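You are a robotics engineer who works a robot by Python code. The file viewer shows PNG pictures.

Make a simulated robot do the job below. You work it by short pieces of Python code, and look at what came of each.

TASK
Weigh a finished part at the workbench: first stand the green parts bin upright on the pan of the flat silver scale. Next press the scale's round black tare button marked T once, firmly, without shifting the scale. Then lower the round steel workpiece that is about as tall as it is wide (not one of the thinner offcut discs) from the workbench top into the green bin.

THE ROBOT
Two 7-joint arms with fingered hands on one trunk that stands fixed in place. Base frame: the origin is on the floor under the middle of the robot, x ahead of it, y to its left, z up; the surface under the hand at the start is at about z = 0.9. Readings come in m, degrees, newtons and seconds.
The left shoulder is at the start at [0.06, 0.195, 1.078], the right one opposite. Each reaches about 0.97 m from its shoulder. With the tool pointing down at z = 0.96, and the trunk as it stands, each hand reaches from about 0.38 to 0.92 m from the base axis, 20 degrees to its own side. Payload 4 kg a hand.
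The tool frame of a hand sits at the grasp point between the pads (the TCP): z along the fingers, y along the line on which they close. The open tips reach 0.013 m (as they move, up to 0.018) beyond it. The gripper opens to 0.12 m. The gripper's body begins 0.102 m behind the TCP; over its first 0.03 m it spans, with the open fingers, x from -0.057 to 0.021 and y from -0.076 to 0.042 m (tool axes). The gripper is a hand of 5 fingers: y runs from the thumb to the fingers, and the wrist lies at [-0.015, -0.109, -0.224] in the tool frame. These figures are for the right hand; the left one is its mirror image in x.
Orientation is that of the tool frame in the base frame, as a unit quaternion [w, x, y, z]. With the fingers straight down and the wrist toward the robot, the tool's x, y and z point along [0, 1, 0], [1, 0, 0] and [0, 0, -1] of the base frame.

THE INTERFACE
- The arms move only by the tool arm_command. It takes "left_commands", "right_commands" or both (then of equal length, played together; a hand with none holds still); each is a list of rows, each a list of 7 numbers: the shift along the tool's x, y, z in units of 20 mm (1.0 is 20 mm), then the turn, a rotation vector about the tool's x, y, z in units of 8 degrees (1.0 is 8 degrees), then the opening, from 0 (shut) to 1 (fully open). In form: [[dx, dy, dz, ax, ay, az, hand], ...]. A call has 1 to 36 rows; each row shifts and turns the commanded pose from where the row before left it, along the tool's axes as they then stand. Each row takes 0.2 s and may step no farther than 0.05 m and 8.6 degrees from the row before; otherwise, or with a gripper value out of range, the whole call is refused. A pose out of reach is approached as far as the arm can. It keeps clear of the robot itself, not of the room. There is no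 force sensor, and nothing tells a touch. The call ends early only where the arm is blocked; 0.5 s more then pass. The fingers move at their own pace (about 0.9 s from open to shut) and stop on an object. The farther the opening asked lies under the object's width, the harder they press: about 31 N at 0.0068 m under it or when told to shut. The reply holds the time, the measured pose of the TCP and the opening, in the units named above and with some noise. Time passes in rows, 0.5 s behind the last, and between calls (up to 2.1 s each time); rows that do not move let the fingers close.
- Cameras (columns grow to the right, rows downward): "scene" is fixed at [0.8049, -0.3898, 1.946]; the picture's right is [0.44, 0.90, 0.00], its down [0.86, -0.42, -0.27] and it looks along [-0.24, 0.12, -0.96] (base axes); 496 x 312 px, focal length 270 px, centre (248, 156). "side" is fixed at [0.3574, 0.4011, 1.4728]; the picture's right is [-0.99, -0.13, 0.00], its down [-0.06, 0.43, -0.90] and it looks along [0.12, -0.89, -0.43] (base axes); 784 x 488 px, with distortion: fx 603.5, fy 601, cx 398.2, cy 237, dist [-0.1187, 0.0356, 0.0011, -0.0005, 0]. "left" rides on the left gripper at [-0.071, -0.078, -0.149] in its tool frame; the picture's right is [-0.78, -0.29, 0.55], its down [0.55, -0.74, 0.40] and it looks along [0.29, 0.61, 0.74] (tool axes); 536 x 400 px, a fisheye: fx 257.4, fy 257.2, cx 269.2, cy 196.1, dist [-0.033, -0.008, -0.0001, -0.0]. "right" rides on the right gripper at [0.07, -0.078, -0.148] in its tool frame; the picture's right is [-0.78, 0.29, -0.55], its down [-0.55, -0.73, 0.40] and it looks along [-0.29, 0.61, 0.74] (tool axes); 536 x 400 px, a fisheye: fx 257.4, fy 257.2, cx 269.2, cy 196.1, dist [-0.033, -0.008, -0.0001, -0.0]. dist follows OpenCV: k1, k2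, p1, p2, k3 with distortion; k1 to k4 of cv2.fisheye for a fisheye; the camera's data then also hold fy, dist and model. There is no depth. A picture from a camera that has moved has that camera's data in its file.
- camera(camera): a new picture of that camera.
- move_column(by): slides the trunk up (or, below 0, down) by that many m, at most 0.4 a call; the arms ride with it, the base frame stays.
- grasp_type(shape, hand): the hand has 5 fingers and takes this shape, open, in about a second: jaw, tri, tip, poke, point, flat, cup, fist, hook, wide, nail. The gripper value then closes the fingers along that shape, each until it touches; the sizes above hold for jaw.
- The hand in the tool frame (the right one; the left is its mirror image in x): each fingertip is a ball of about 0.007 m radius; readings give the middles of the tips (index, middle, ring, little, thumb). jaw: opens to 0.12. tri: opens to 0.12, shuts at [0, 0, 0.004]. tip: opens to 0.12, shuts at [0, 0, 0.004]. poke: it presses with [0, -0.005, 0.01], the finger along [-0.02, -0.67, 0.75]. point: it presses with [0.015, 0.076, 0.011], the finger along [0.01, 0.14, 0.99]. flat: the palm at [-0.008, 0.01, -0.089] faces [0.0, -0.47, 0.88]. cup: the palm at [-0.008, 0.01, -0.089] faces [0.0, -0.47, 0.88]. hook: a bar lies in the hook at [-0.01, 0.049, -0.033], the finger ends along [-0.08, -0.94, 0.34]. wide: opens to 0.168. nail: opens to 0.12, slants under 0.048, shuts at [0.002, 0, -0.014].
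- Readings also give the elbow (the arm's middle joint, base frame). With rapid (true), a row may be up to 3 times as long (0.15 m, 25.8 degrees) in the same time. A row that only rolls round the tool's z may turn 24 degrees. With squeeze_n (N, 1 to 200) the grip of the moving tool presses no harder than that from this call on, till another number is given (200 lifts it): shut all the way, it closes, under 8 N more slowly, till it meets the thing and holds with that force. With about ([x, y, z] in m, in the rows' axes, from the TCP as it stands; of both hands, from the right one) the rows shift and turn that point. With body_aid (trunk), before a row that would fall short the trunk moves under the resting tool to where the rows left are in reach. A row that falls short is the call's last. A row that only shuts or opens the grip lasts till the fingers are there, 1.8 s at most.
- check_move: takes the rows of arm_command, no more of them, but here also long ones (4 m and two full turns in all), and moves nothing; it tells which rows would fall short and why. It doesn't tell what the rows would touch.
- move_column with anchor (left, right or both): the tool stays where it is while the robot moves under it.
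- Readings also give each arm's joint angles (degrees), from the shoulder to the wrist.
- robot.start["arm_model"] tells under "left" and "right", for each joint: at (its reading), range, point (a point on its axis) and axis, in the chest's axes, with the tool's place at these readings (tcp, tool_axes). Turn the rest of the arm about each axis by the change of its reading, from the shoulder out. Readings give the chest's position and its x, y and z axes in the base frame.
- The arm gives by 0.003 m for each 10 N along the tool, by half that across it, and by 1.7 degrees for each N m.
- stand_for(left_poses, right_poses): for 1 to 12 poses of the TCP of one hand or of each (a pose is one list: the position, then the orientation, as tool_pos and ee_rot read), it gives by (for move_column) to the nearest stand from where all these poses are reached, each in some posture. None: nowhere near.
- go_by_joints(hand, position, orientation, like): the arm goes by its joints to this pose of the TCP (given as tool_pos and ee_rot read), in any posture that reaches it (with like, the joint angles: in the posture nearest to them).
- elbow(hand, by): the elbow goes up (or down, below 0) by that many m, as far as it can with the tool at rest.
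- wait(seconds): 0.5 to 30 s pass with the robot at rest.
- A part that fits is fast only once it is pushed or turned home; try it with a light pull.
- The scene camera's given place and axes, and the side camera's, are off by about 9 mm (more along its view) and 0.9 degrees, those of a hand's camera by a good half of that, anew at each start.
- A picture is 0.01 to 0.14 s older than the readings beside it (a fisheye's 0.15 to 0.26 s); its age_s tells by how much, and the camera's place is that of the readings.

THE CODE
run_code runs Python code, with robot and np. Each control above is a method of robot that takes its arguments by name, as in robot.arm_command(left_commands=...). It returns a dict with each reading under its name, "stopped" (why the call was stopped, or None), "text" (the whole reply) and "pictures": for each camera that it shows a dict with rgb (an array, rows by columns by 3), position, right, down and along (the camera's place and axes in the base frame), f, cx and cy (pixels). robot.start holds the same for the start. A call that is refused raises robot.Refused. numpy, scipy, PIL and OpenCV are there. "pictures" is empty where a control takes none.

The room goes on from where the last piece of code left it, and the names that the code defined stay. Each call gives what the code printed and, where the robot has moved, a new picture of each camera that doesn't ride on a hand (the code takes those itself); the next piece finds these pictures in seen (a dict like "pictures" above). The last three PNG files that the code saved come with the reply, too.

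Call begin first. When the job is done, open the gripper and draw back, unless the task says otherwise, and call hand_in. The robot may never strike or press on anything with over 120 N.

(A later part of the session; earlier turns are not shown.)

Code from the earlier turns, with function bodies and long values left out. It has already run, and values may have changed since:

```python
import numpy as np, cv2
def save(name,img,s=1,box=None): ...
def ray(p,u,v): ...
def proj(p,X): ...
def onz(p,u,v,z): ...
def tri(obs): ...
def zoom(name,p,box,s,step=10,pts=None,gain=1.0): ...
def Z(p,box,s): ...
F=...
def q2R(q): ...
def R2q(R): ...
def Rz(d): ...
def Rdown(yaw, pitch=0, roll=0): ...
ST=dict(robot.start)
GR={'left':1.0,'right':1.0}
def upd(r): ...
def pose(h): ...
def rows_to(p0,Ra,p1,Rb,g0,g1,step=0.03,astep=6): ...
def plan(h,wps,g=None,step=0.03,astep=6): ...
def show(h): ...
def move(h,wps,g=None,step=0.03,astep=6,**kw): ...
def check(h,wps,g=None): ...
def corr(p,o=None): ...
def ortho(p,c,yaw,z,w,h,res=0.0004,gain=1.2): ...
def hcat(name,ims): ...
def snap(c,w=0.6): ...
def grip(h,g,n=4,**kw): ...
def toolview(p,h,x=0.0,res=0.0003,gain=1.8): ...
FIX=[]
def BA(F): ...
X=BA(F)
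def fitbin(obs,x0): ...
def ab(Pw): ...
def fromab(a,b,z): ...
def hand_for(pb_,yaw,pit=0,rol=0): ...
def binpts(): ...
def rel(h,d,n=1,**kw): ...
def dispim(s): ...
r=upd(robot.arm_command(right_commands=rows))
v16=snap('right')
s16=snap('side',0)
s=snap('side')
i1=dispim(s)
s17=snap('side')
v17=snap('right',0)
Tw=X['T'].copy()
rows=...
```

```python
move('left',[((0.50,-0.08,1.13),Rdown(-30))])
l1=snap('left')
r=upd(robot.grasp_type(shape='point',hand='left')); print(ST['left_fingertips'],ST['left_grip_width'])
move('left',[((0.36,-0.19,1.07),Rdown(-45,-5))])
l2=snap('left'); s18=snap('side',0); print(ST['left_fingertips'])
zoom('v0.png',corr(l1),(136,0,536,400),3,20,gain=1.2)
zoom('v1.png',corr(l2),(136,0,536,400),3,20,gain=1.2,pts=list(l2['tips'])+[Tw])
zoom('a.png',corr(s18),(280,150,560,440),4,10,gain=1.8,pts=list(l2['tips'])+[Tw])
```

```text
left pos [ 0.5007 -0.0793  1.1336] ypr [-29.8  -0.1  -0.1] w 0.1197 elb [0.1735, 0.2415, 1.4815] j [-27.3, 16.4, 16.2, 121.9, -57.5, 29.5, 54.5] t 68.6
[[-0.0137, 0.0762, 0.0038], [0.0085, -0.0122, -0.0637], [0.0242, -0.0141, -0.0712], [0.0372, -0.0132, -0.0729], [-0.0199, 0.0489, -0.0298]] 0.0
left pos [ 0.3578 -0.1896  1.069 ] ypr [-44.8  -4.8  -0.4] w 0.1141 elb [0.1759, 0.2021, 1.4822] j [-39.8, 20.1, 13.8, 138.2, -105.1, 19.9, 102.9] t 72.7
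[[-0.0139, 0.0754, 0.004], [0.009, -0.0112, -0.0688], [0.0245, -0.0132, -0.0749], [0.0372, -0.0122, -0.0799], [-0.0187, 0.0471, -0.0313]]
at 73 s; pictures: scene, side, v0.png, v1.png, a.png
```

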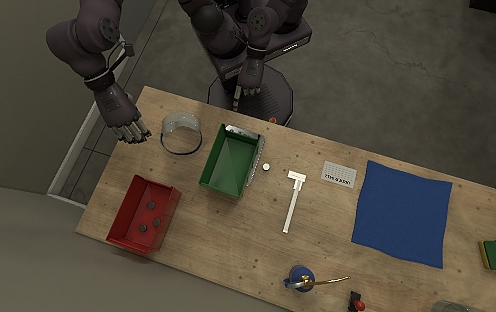

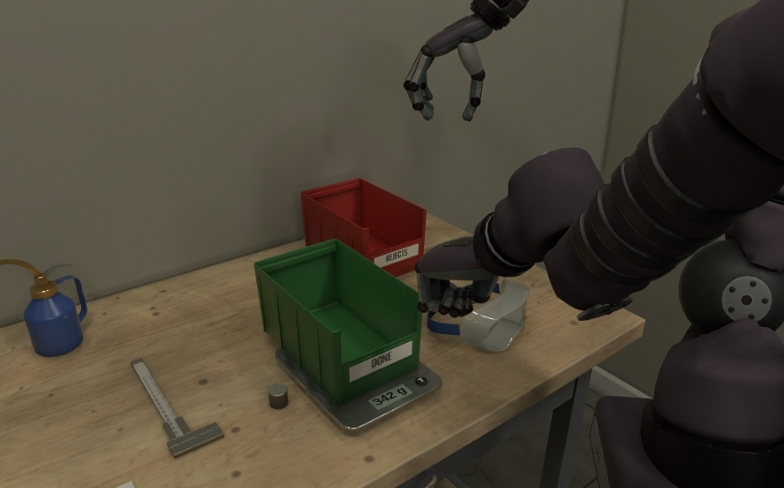

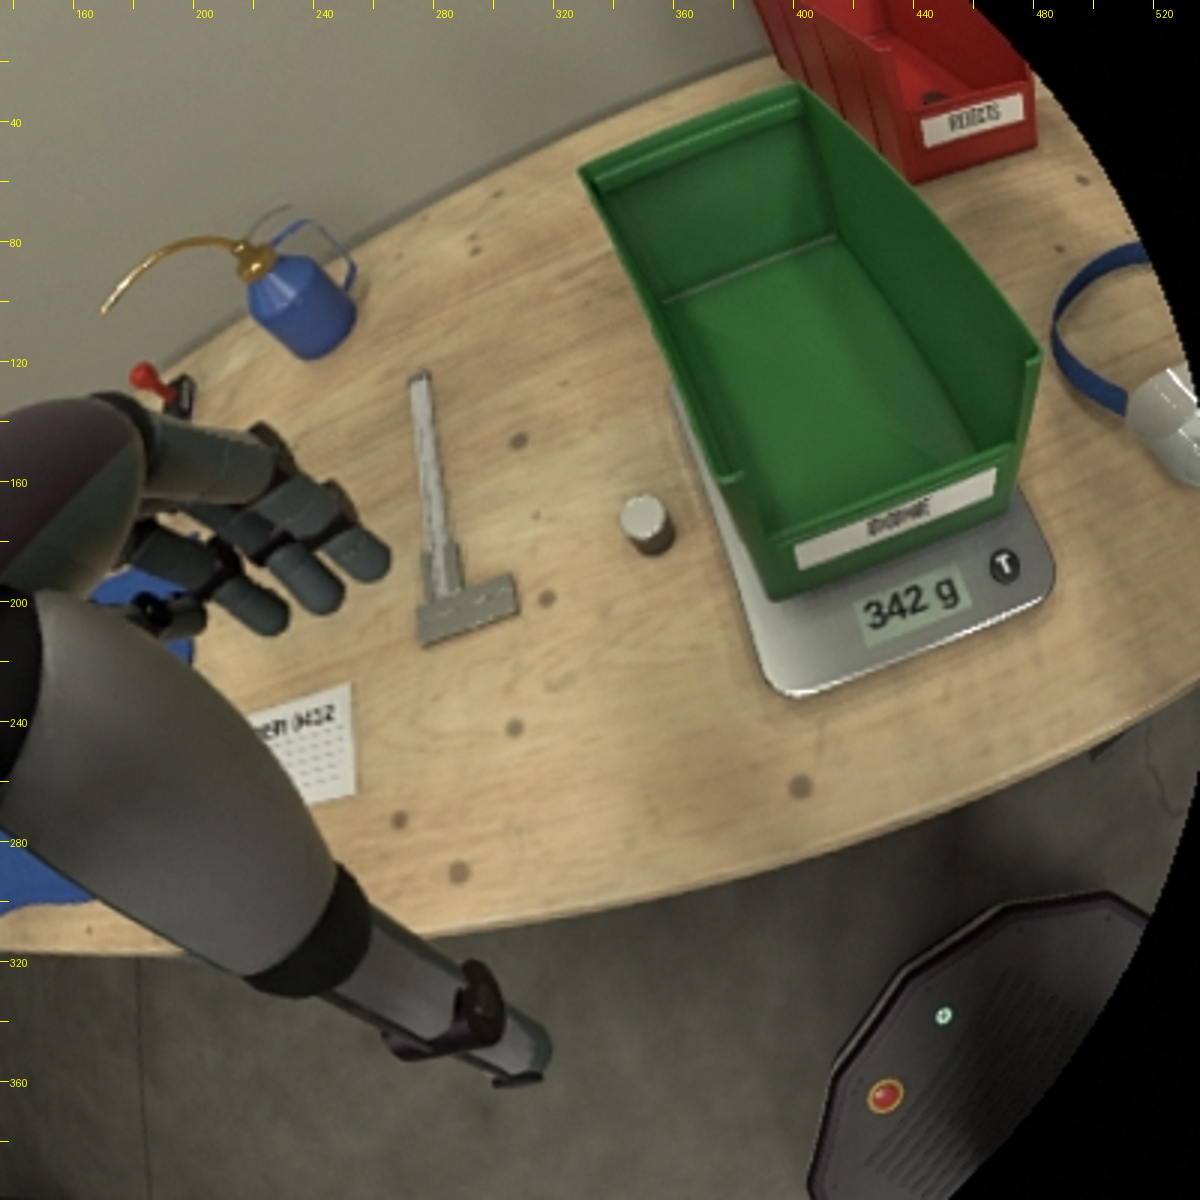

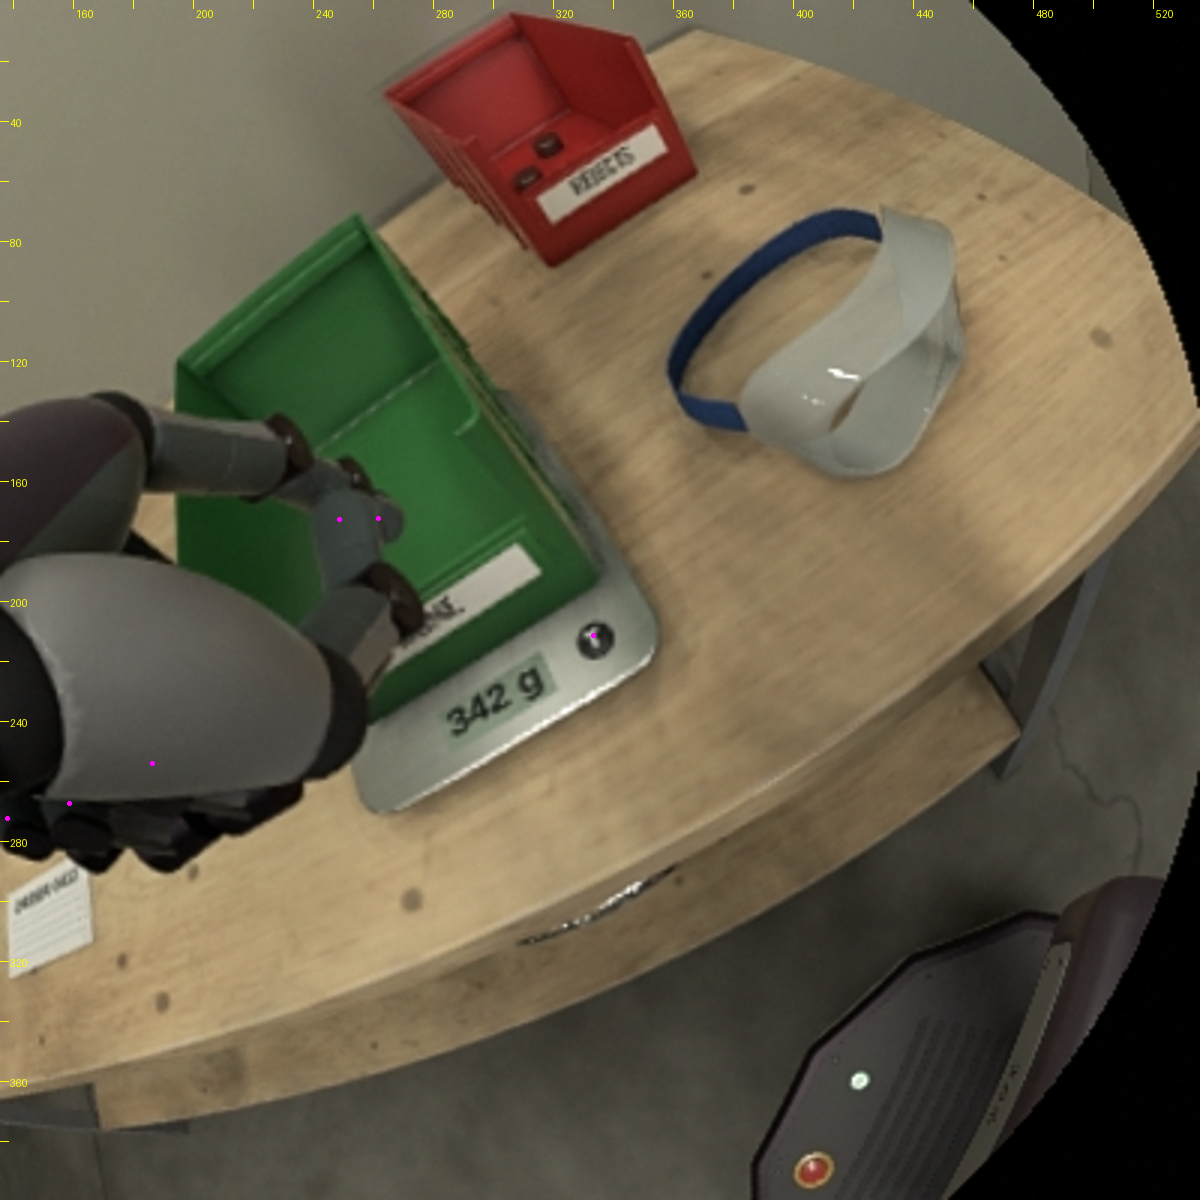

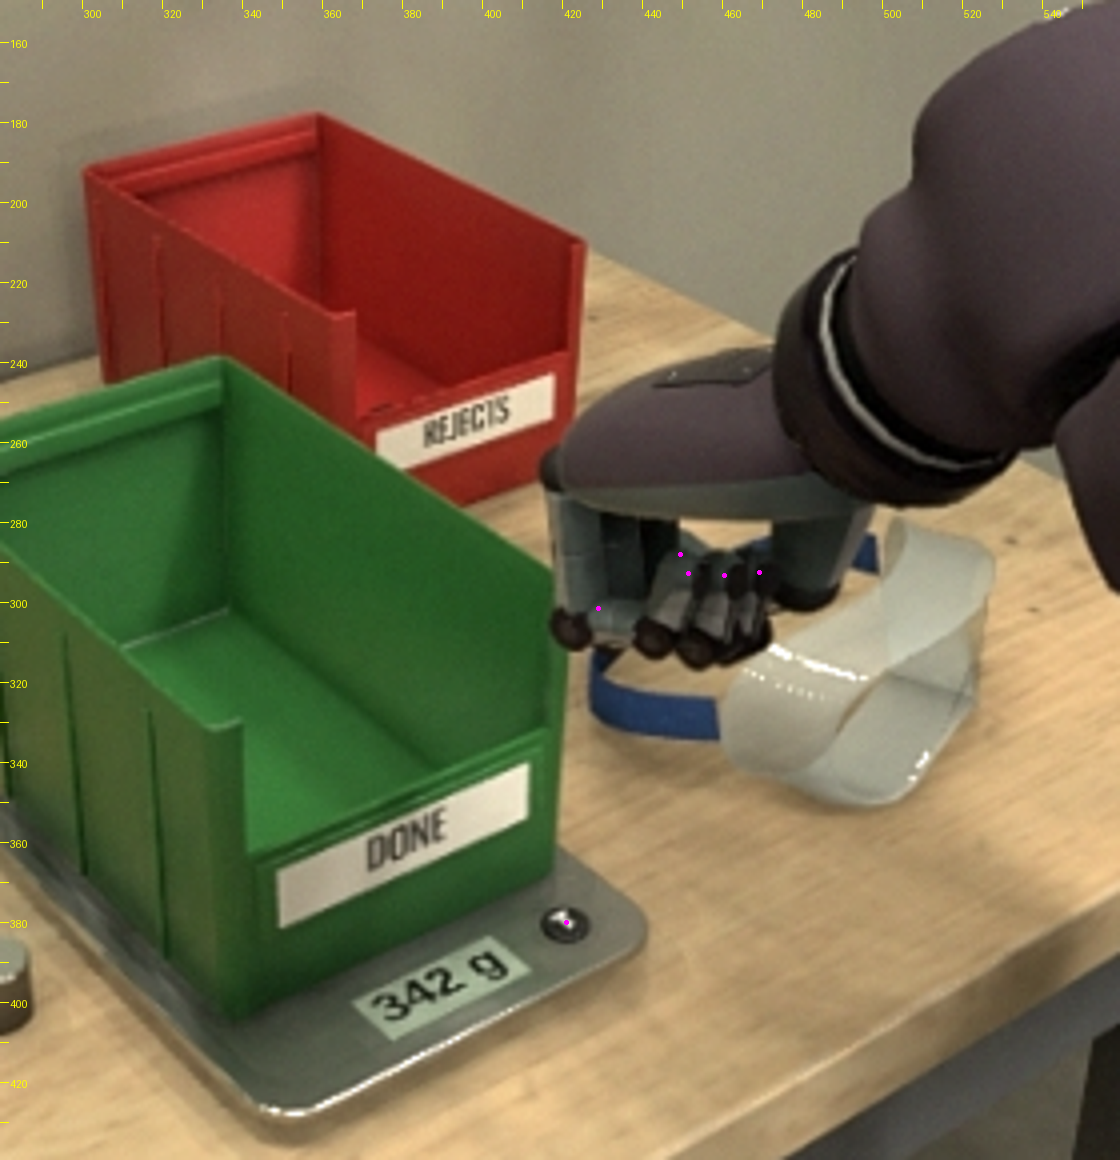

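```python
A1=Z(l1,(136,0),3);A2=Z(l2,(136,0),3)
F['T']+=[A1(1004,565),A2(596,639)]
F['wp_top']+=[A1(644,516)]
F['knot1']+=[A1(547,599)];F['knot2']+=[A1(519,440)];F['knot3']+=[A1(800,787),A2(412,900)]
F['knot4']+=[A1(1083,180),A2(747,189)];F['knot5']+=[A1(1060,249),A2(707,275)]
F['knot6']+=[A1(476,251)];F['knot7']+=[A1(498,194)];F['knot8']+=[A1(515,728)];F['knot9']+=[A1(459,873),A2(162,1001)]
F['disp_a']+=[A1(853,597)];F['disp_b']+=[A1(957,565),A2(543,652)];F['disp_c']+=[A1(972,611),A2(556,693)];F['disp_d']+=[A1(868,648),A2(447,757)]
F['red_BL_top']+=[A2(384,95)]
for (x,y),i in [((369,561),0),((322,593),1),((268,615),2),((526,1052),4)]: FIX.append((*A1(x,y),l1['tips'][i]))
FIX.append((*A2(382,520),l2['tips'][0]))
X=BA(F)
for k in ('T','wp_top','knot1','disp_a','disp_c'): print(k,X[k],ab(X[k]))
Tw=X['T'].copy()
RP=Rdown(-45,0); tipc=np.array(ST['left_fingertips'][0])
def tipto(Pw,Rh=RP): return (np.array(Pw)-Rh@tipc,Rh)
move('left',[tipto(Tw+[-0.01,0.01,0.10]),tipto(Tw+[0,0,0.037])],step=0.015)
l3=snap('left'); s19=snap('side',0); print(ST['left_fingertips'], l3['tips'][0]-Tw)
zoom('v1.png',corr(l3),(200,100,400,280),6,10,gain=1.3,pts=list(l3['tips'])+[Tw])
zoom('a.png',corr(s19),(330,270,530,440),5,10,gain=1.8,pts=list(l3['tips'])+[Tw])
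```

```text
big bin_FR_bot right [0.9568 0.7541]
  big bin_FR_bot right [ 0.1068 -1.3506]
  big disp_a left [0.0669 1.6833]
  big disp_c left [ 0.0241 -1.7984]
  big red_FL_top scene [0.6348 1.2534]
  fix right [-1.6374  0.8927]
  fix right [-2.7381  0.7335]
  fix right [-1.2951  1.0951]
  fix right [-1.6068  1.418 ]
  fix right [ 3.0884 -0.7635]
  fix right [1.7024 0.194 ]
  fix right [2.3567 0.318 ]
  fix right [ 5.0705 -1.7103]
  fix right [-1.4901 -2.0316]
  fix left [ 0.9116 -1.0594]
  fix left [ 0.7816 -0.227 ]
  fix left [ 0.033  -0.4263]
  fix left [-1.9706  0.7891]
  fix left [0.1656 0.9555]
rms 0.7166445350995929
scene [-0.0032 -0.0027  0.0025] [ 0.0191 -0.429   1.0071]
side [-0.      0.0019 -0.0006] [ 0.2198  0.2209 -0.26  ]
left [ 0.001  -0.0024  0.008 ] [-0.3058 -0.102  -0.3332]
right [-0.0018  0.0016 -0.0111] [-0.2764  0.3031  0.3386]
T [ 0.412  -0.285   0.9178] [[-0.094  -0.0587  0.9178]]
wp_top [ 0.6078 -0.2299  0.9224] [[0.0054 0.1187 0.9224]]
knot1 [ 0.649  -0.1685  0.8988] [[-0.0089  0.1912  0.8988]]
disp_a [ 0.4807 -0.2338  0.9168] [[-0.0817  0.0261  0.9168]]
disp_c [ 0.4217 -0.2583  0.9163] [[-0.1061 -0.0329  0.9163]]
left pos [ 0.3697 -0.2231  0.96  ] ypr [-45.3  -0.3   0.2] w 0.1141 elb [0.2699, 0.1394, 1.4301] j [-33.3, 40.5, 15.8, 131.6, -125.0, 26.7, 116.5] t 75.6
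[[-0.0139, 0.0754, 0.004], [0.009, -0.0112, -0.0688], [0.0245, -0.0132, -0.0749], [0.0372, -0.0122, -0.0799], [-0.0187, 0.0471, -0.0313]] [ 0.0007 -0.0013  0.0385]
at 76 s; pictures: scene, side, v1.png, a.png
```

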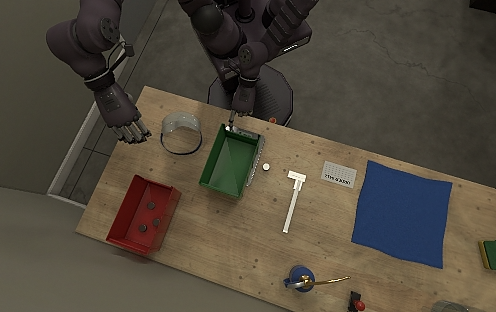

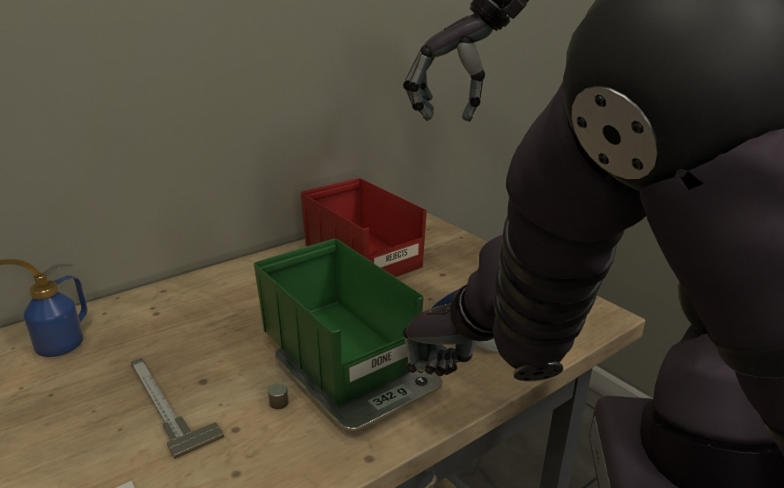

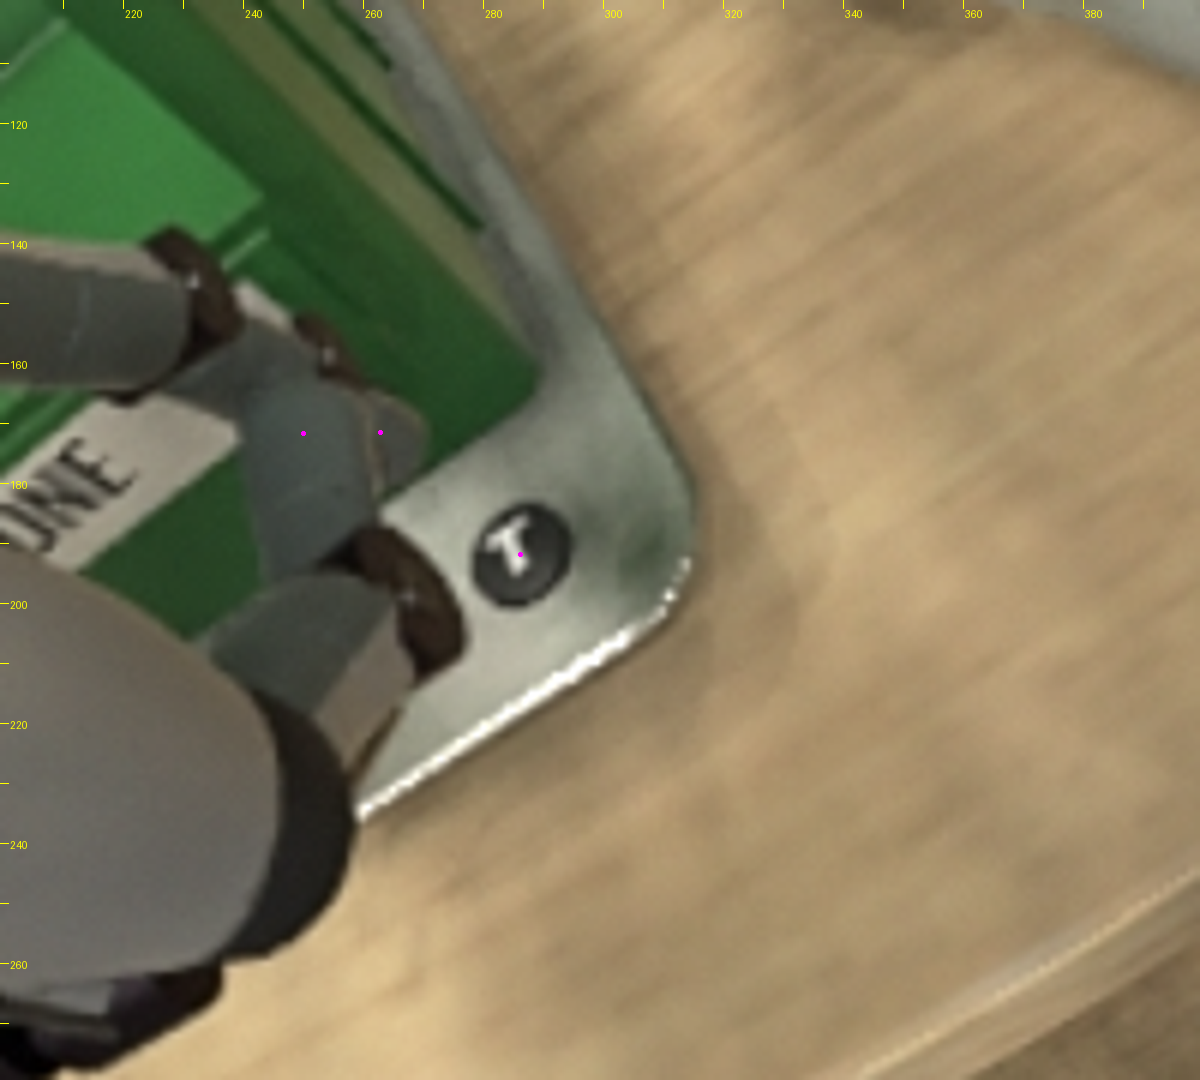

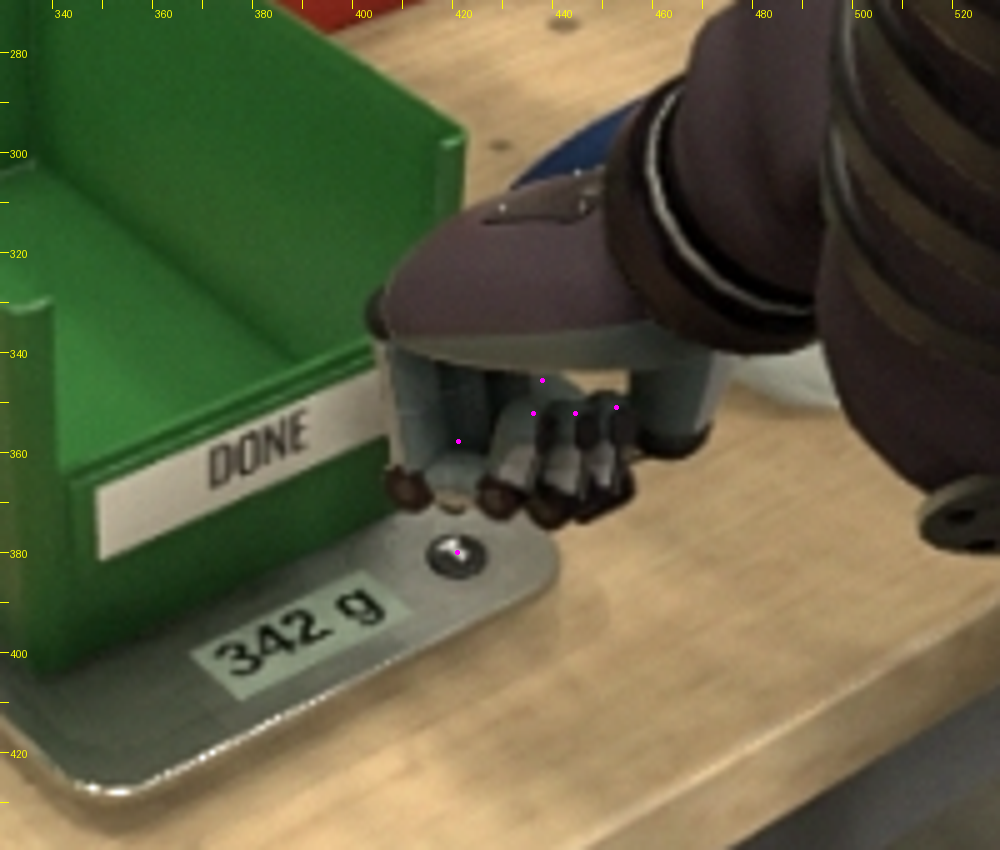

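```python
d=Tw+[0,0,0.0145]-l3['tips'][0]; d[:2]*=0.8
rel('left',d,4)
l4=snap('left'); s20=snap('side',0); print(ST['left_fingertips'], l4['tips'][0]-Tw)
zoom('v1.png',corr(l4),(200,100,400,280),6,10,gain=1.3,pts=list(l4['tips'])+[Tw])
zoom('a.png',corr(s20),(330,270,530,440),5,10,gain=1.8,pts=list(l4['tips'])+[Tw])
```

```text
left pos [ 0.3686 -0.2219  0.9346] ypr [-45.3  -0.3   0.2] w 0.1141 elb [0.2892, 0.1343, 1.4106] j [-30.5, 44.3, 16.9, 131.4, -130.9, 29.5, 120.0] t 77.6
[[-0.0139, 0.0754, 0.004], [0.009, -0.0112, -0.0688], [0.0245, -0.0132, -0.0749], [0.0372, -0.0122, -0.0799], [-0.0187, 0.0471, -0.0313]] [-0.0004 -0.0003  0.0131]
at 78 s; pictures: scene, side, v1.png, a.png
```

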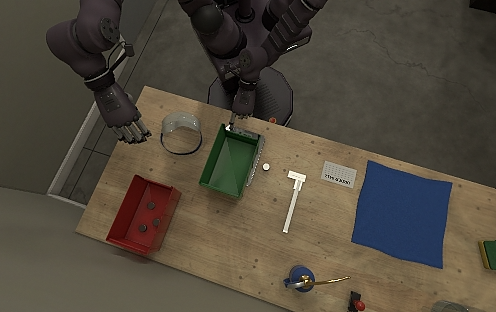

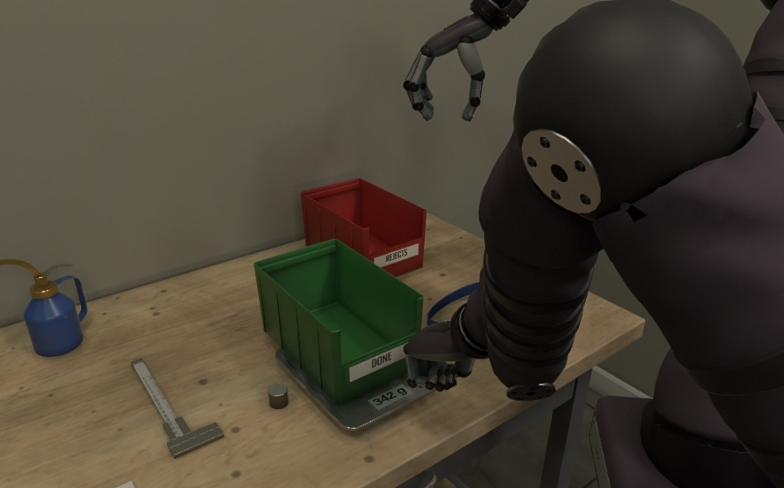

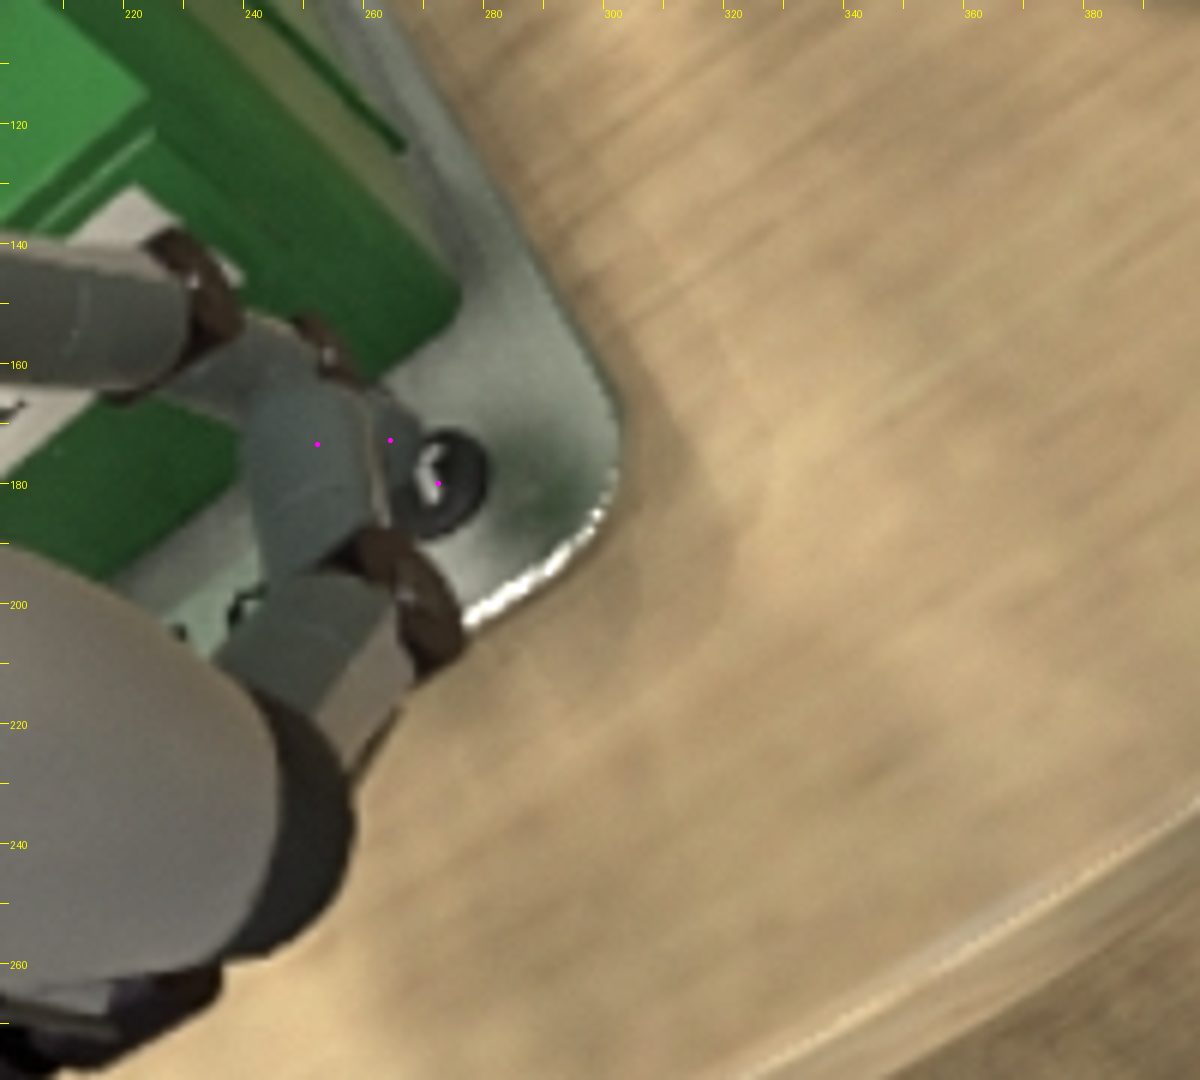

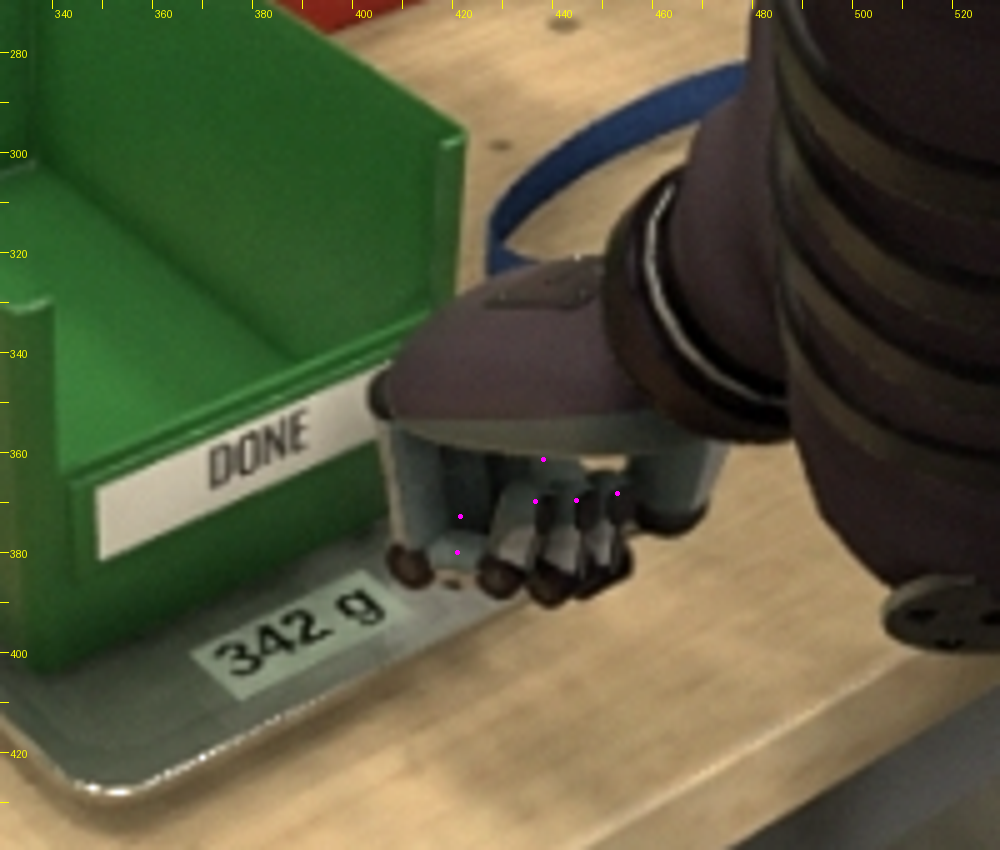

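```python
rel('left',[0,0,-0.009],4)
l5=snap('left',0.5); s21=snap('side',0); print(ST['left_fingertips'], l5['tips'][0]-Tw)
zoom('v1.png',corr(l5),(200,100,400,280),6,10,gain=1.3,pts=list(l5['tips'])+[Tw])
zoom('a.png',corr(s21),(330,270,530,440),5,10,gain=1.8)
```

```text
left pos [ 0.3715 -0.2223  0.9284] ypr [-45.3  -0.5   0. ] w 0.1141 elb [0.2976, 0.1352, 1.4064] j [-29.5, 45.8, 17.3, 131.2, -133.0, 30.6, 121.2] t 79.4
[[-0.0153, 0.0748, 0.0037], [0.009, -0.0112, -0.0688], [0.0245, -0.0132, -0.0749], [0.0372, -0.0122, -0.0799], [-0.0187, 0.0471, -0.0313]] [ 0.0012 -0.0011  0.0074]
at 80 s; pictures: scene, side, v1.png, a.png
```

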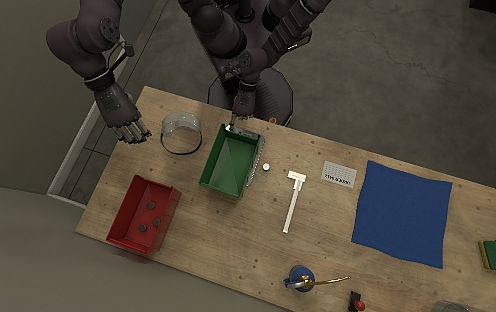

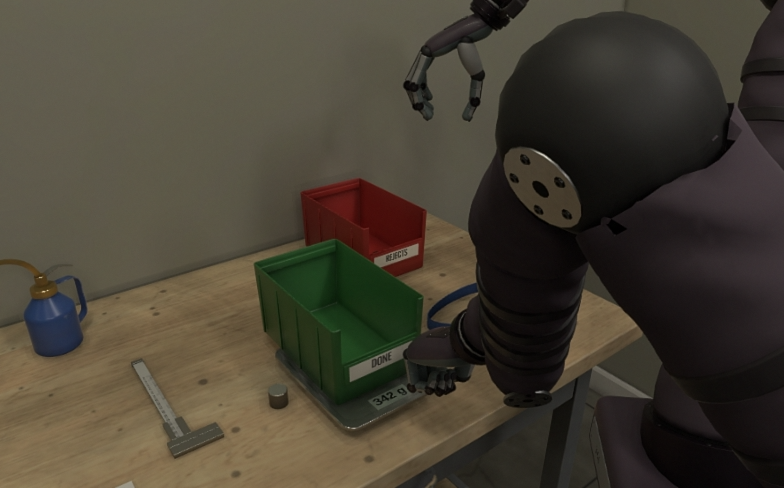

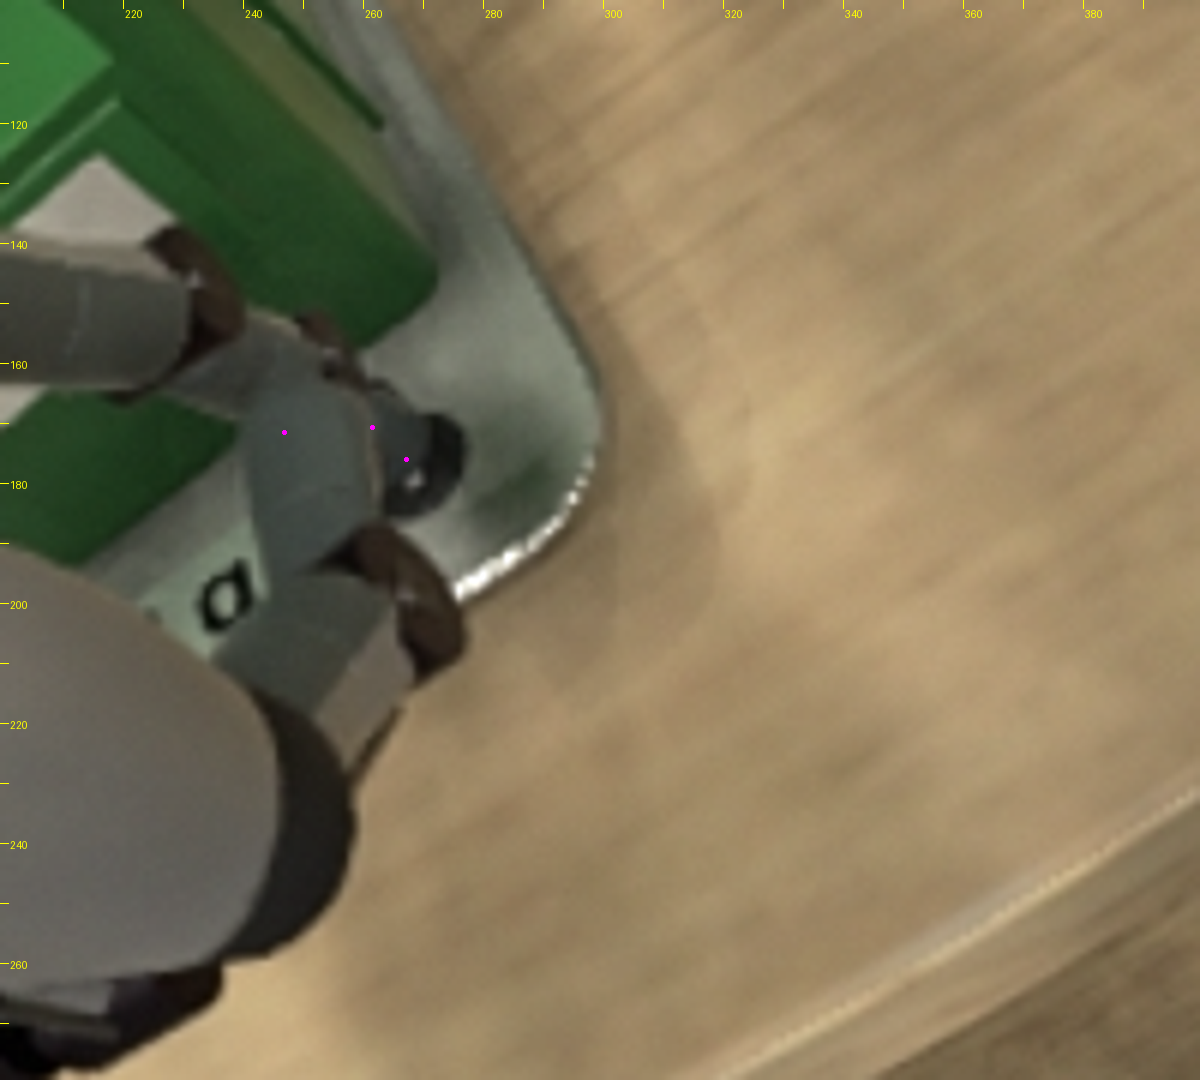

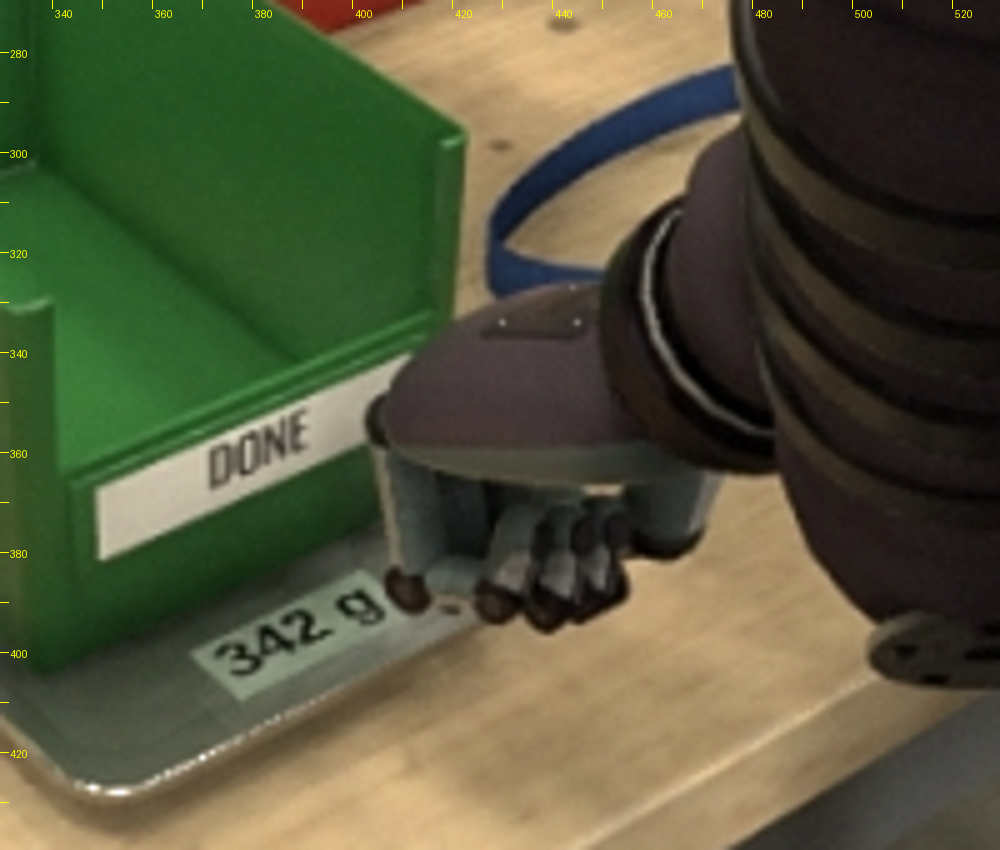

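```python
rel('left',[0,0,-0.0025],2)
l6=snap('left',0.5); s22=snap('side',0); print(ST['left_fingertips'], l6['tips'][0]-Tw); show('left')
zoom('v1.png',corr(l6),(200,100,400,280),6,10,gain=1.3,pts=list(l6['tips'])+[Tw])
zoom('a.png',corr(s22),(330,270,530,440),5,10,gain=1.8)
```

```text
left pos [ 0.3699 -0.2217  0.9278] ypr [-45.3  -0.9   0.1] w 0.0 elb [0.2999, 0.1335, 1.4019] j [-29.0, 46.1, 17.6, 131.4, -134.1, 31.2, 121.9] t 80.9
[[-0.0147, 0.0761, 0.0034], [0.009, -0.0112, -0.0688], [0.0245, -0.0132, -0.0749], [0.0372, -0.0122, -0.0799], [-0.0187, 0.0471, -0.0313]] [ 0.0011 -0.0014  0.0073]
left pos [ 0.37   -0.2219  0.9273] ypr [-45.3  -0.9   0.1] w 0.114 elb [0.2994, 0.1341, 1.402] j [-28.9, 46.1, 17.6, 131.4, -134.2, 31.2, 121.9] t 81.4
at 81 s; pictures: scene, side, v1.png, a.png
```

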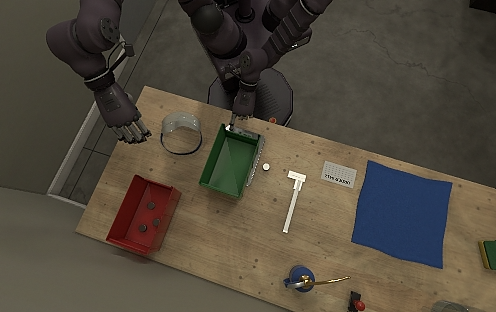

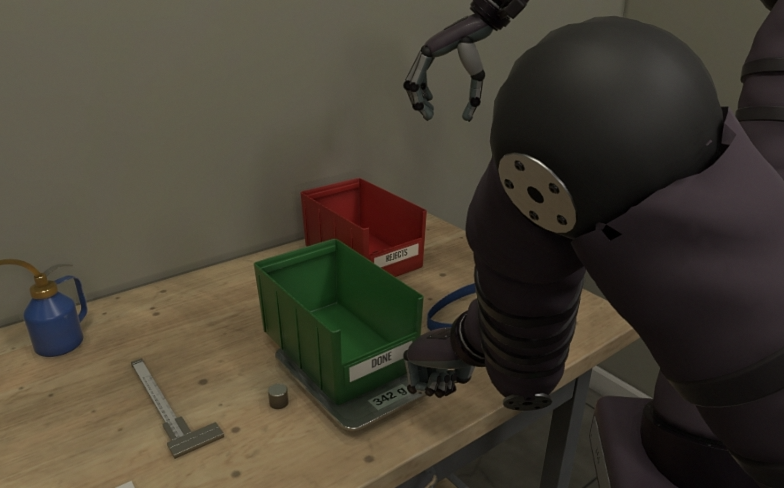

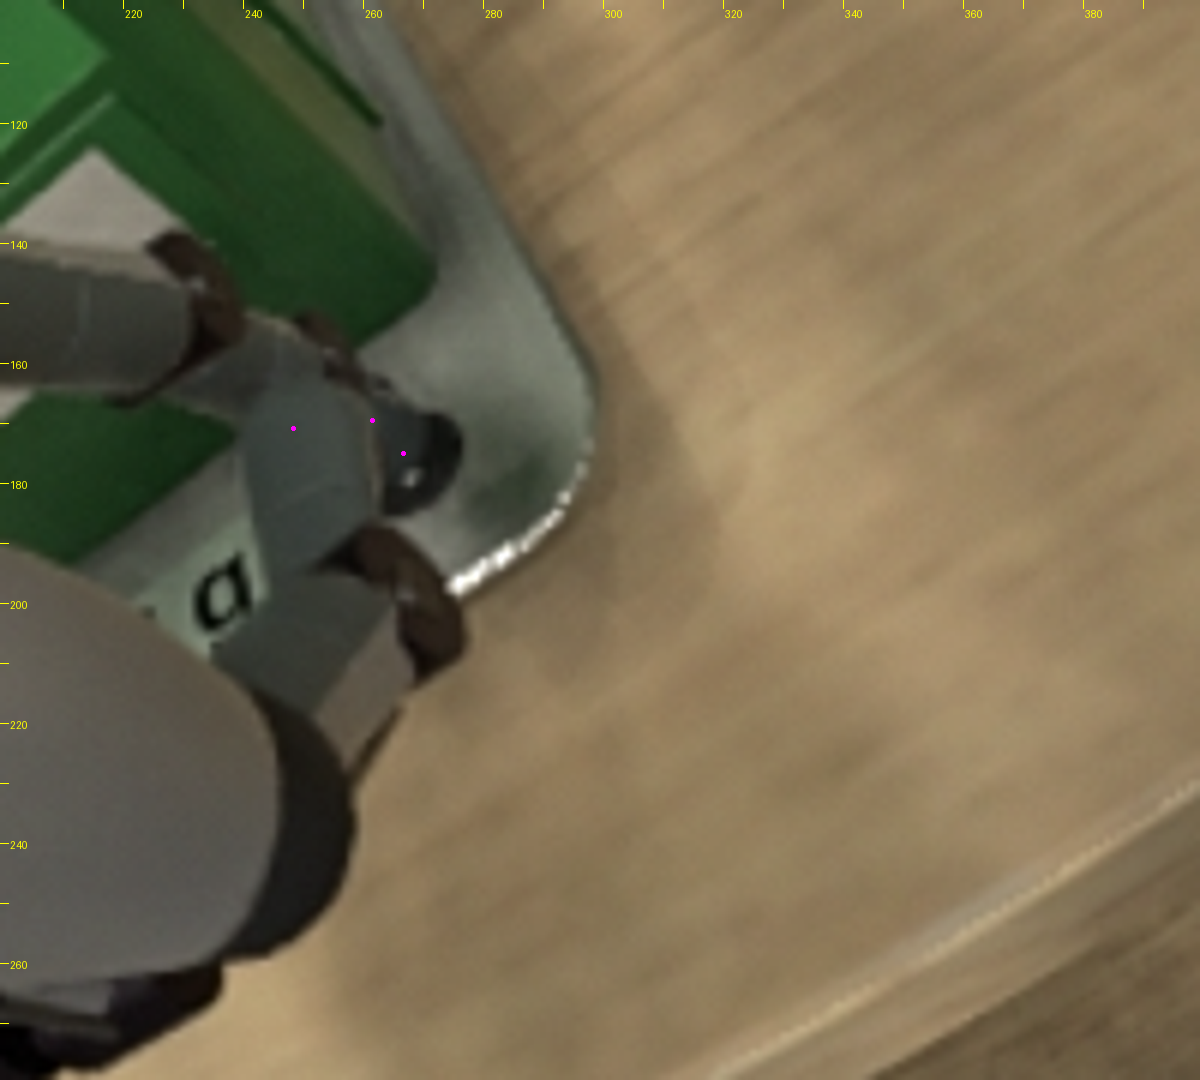

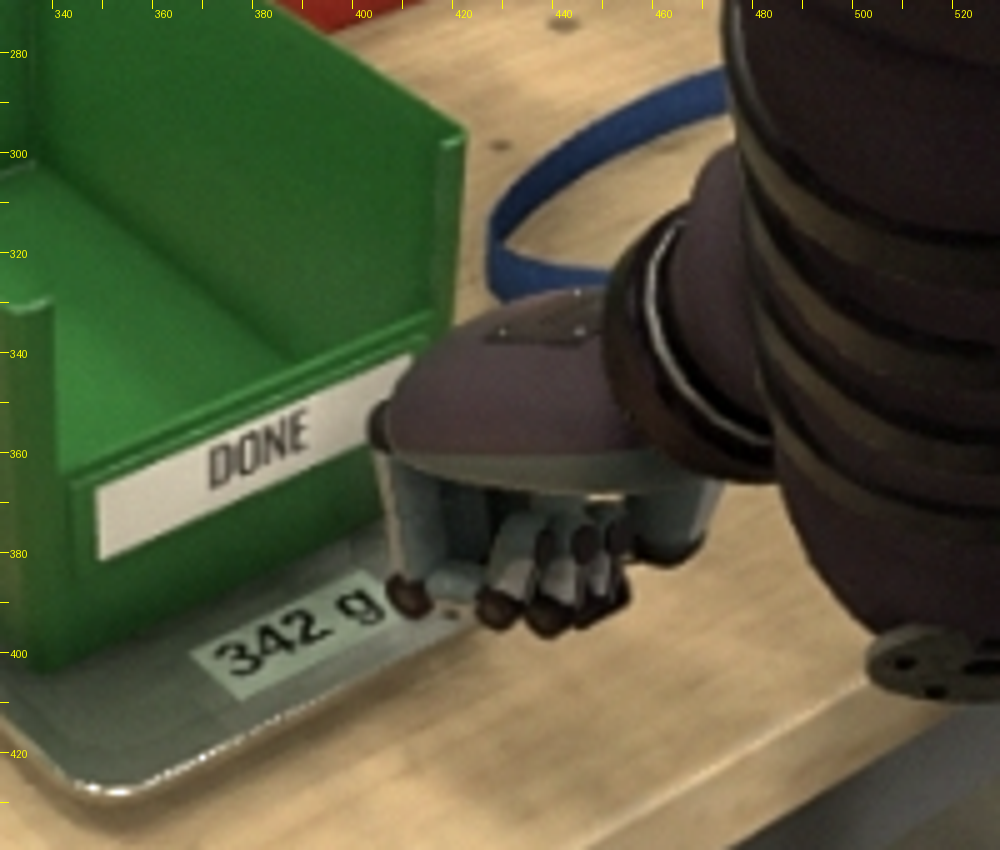

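```python
rel('left',[0,0,-0.003],2)
l7=snap('left',0.5); s23=snap('side',0); print(ST['left_fingertips'], l7['tips'][0]-Tw); show('left')
zoom('v1.png',corr(l7),(200,100,400,280),6,10,gain=1.3,pts=list(l7['tips'])+[Tw])
zoom('a.png',corr(s23),(330,270,530,440),5,10,gain=1.8)
```

```text
left pos [ 0.3694 -0.2228  0.9259] ypr [-45.2  -1.4   0. ] w 0.114 elb [0.2996, 0.1362, 1.4018] j [-28.3, 46.5, 18.0, 131.5, -135.5, 31.9, 122.7] t 82.2
[[-0.0145, 0.0753, 0.0042], [0.009, -0.0112, -0.0688], [0.0245, -0.0132, -0.0749], [0.0372, -0.0122, -0.0799], [-0.0187, 0.0471, -0.0313]] [ 0.0002 -0.0018  0.006 ]
left pos [ 0.3694 -0.2231  0.9259] ypr [-45.2  -1.6  -0.1] w 0.114 elb [0.3019, 0.1342, 1.3999] j [-28.2, 46.5, 18.1, 131.5, -135.8, 32.0, 122.9] t 82.7
at 83 s; pictures: scene, side, v1.png, a.png
```

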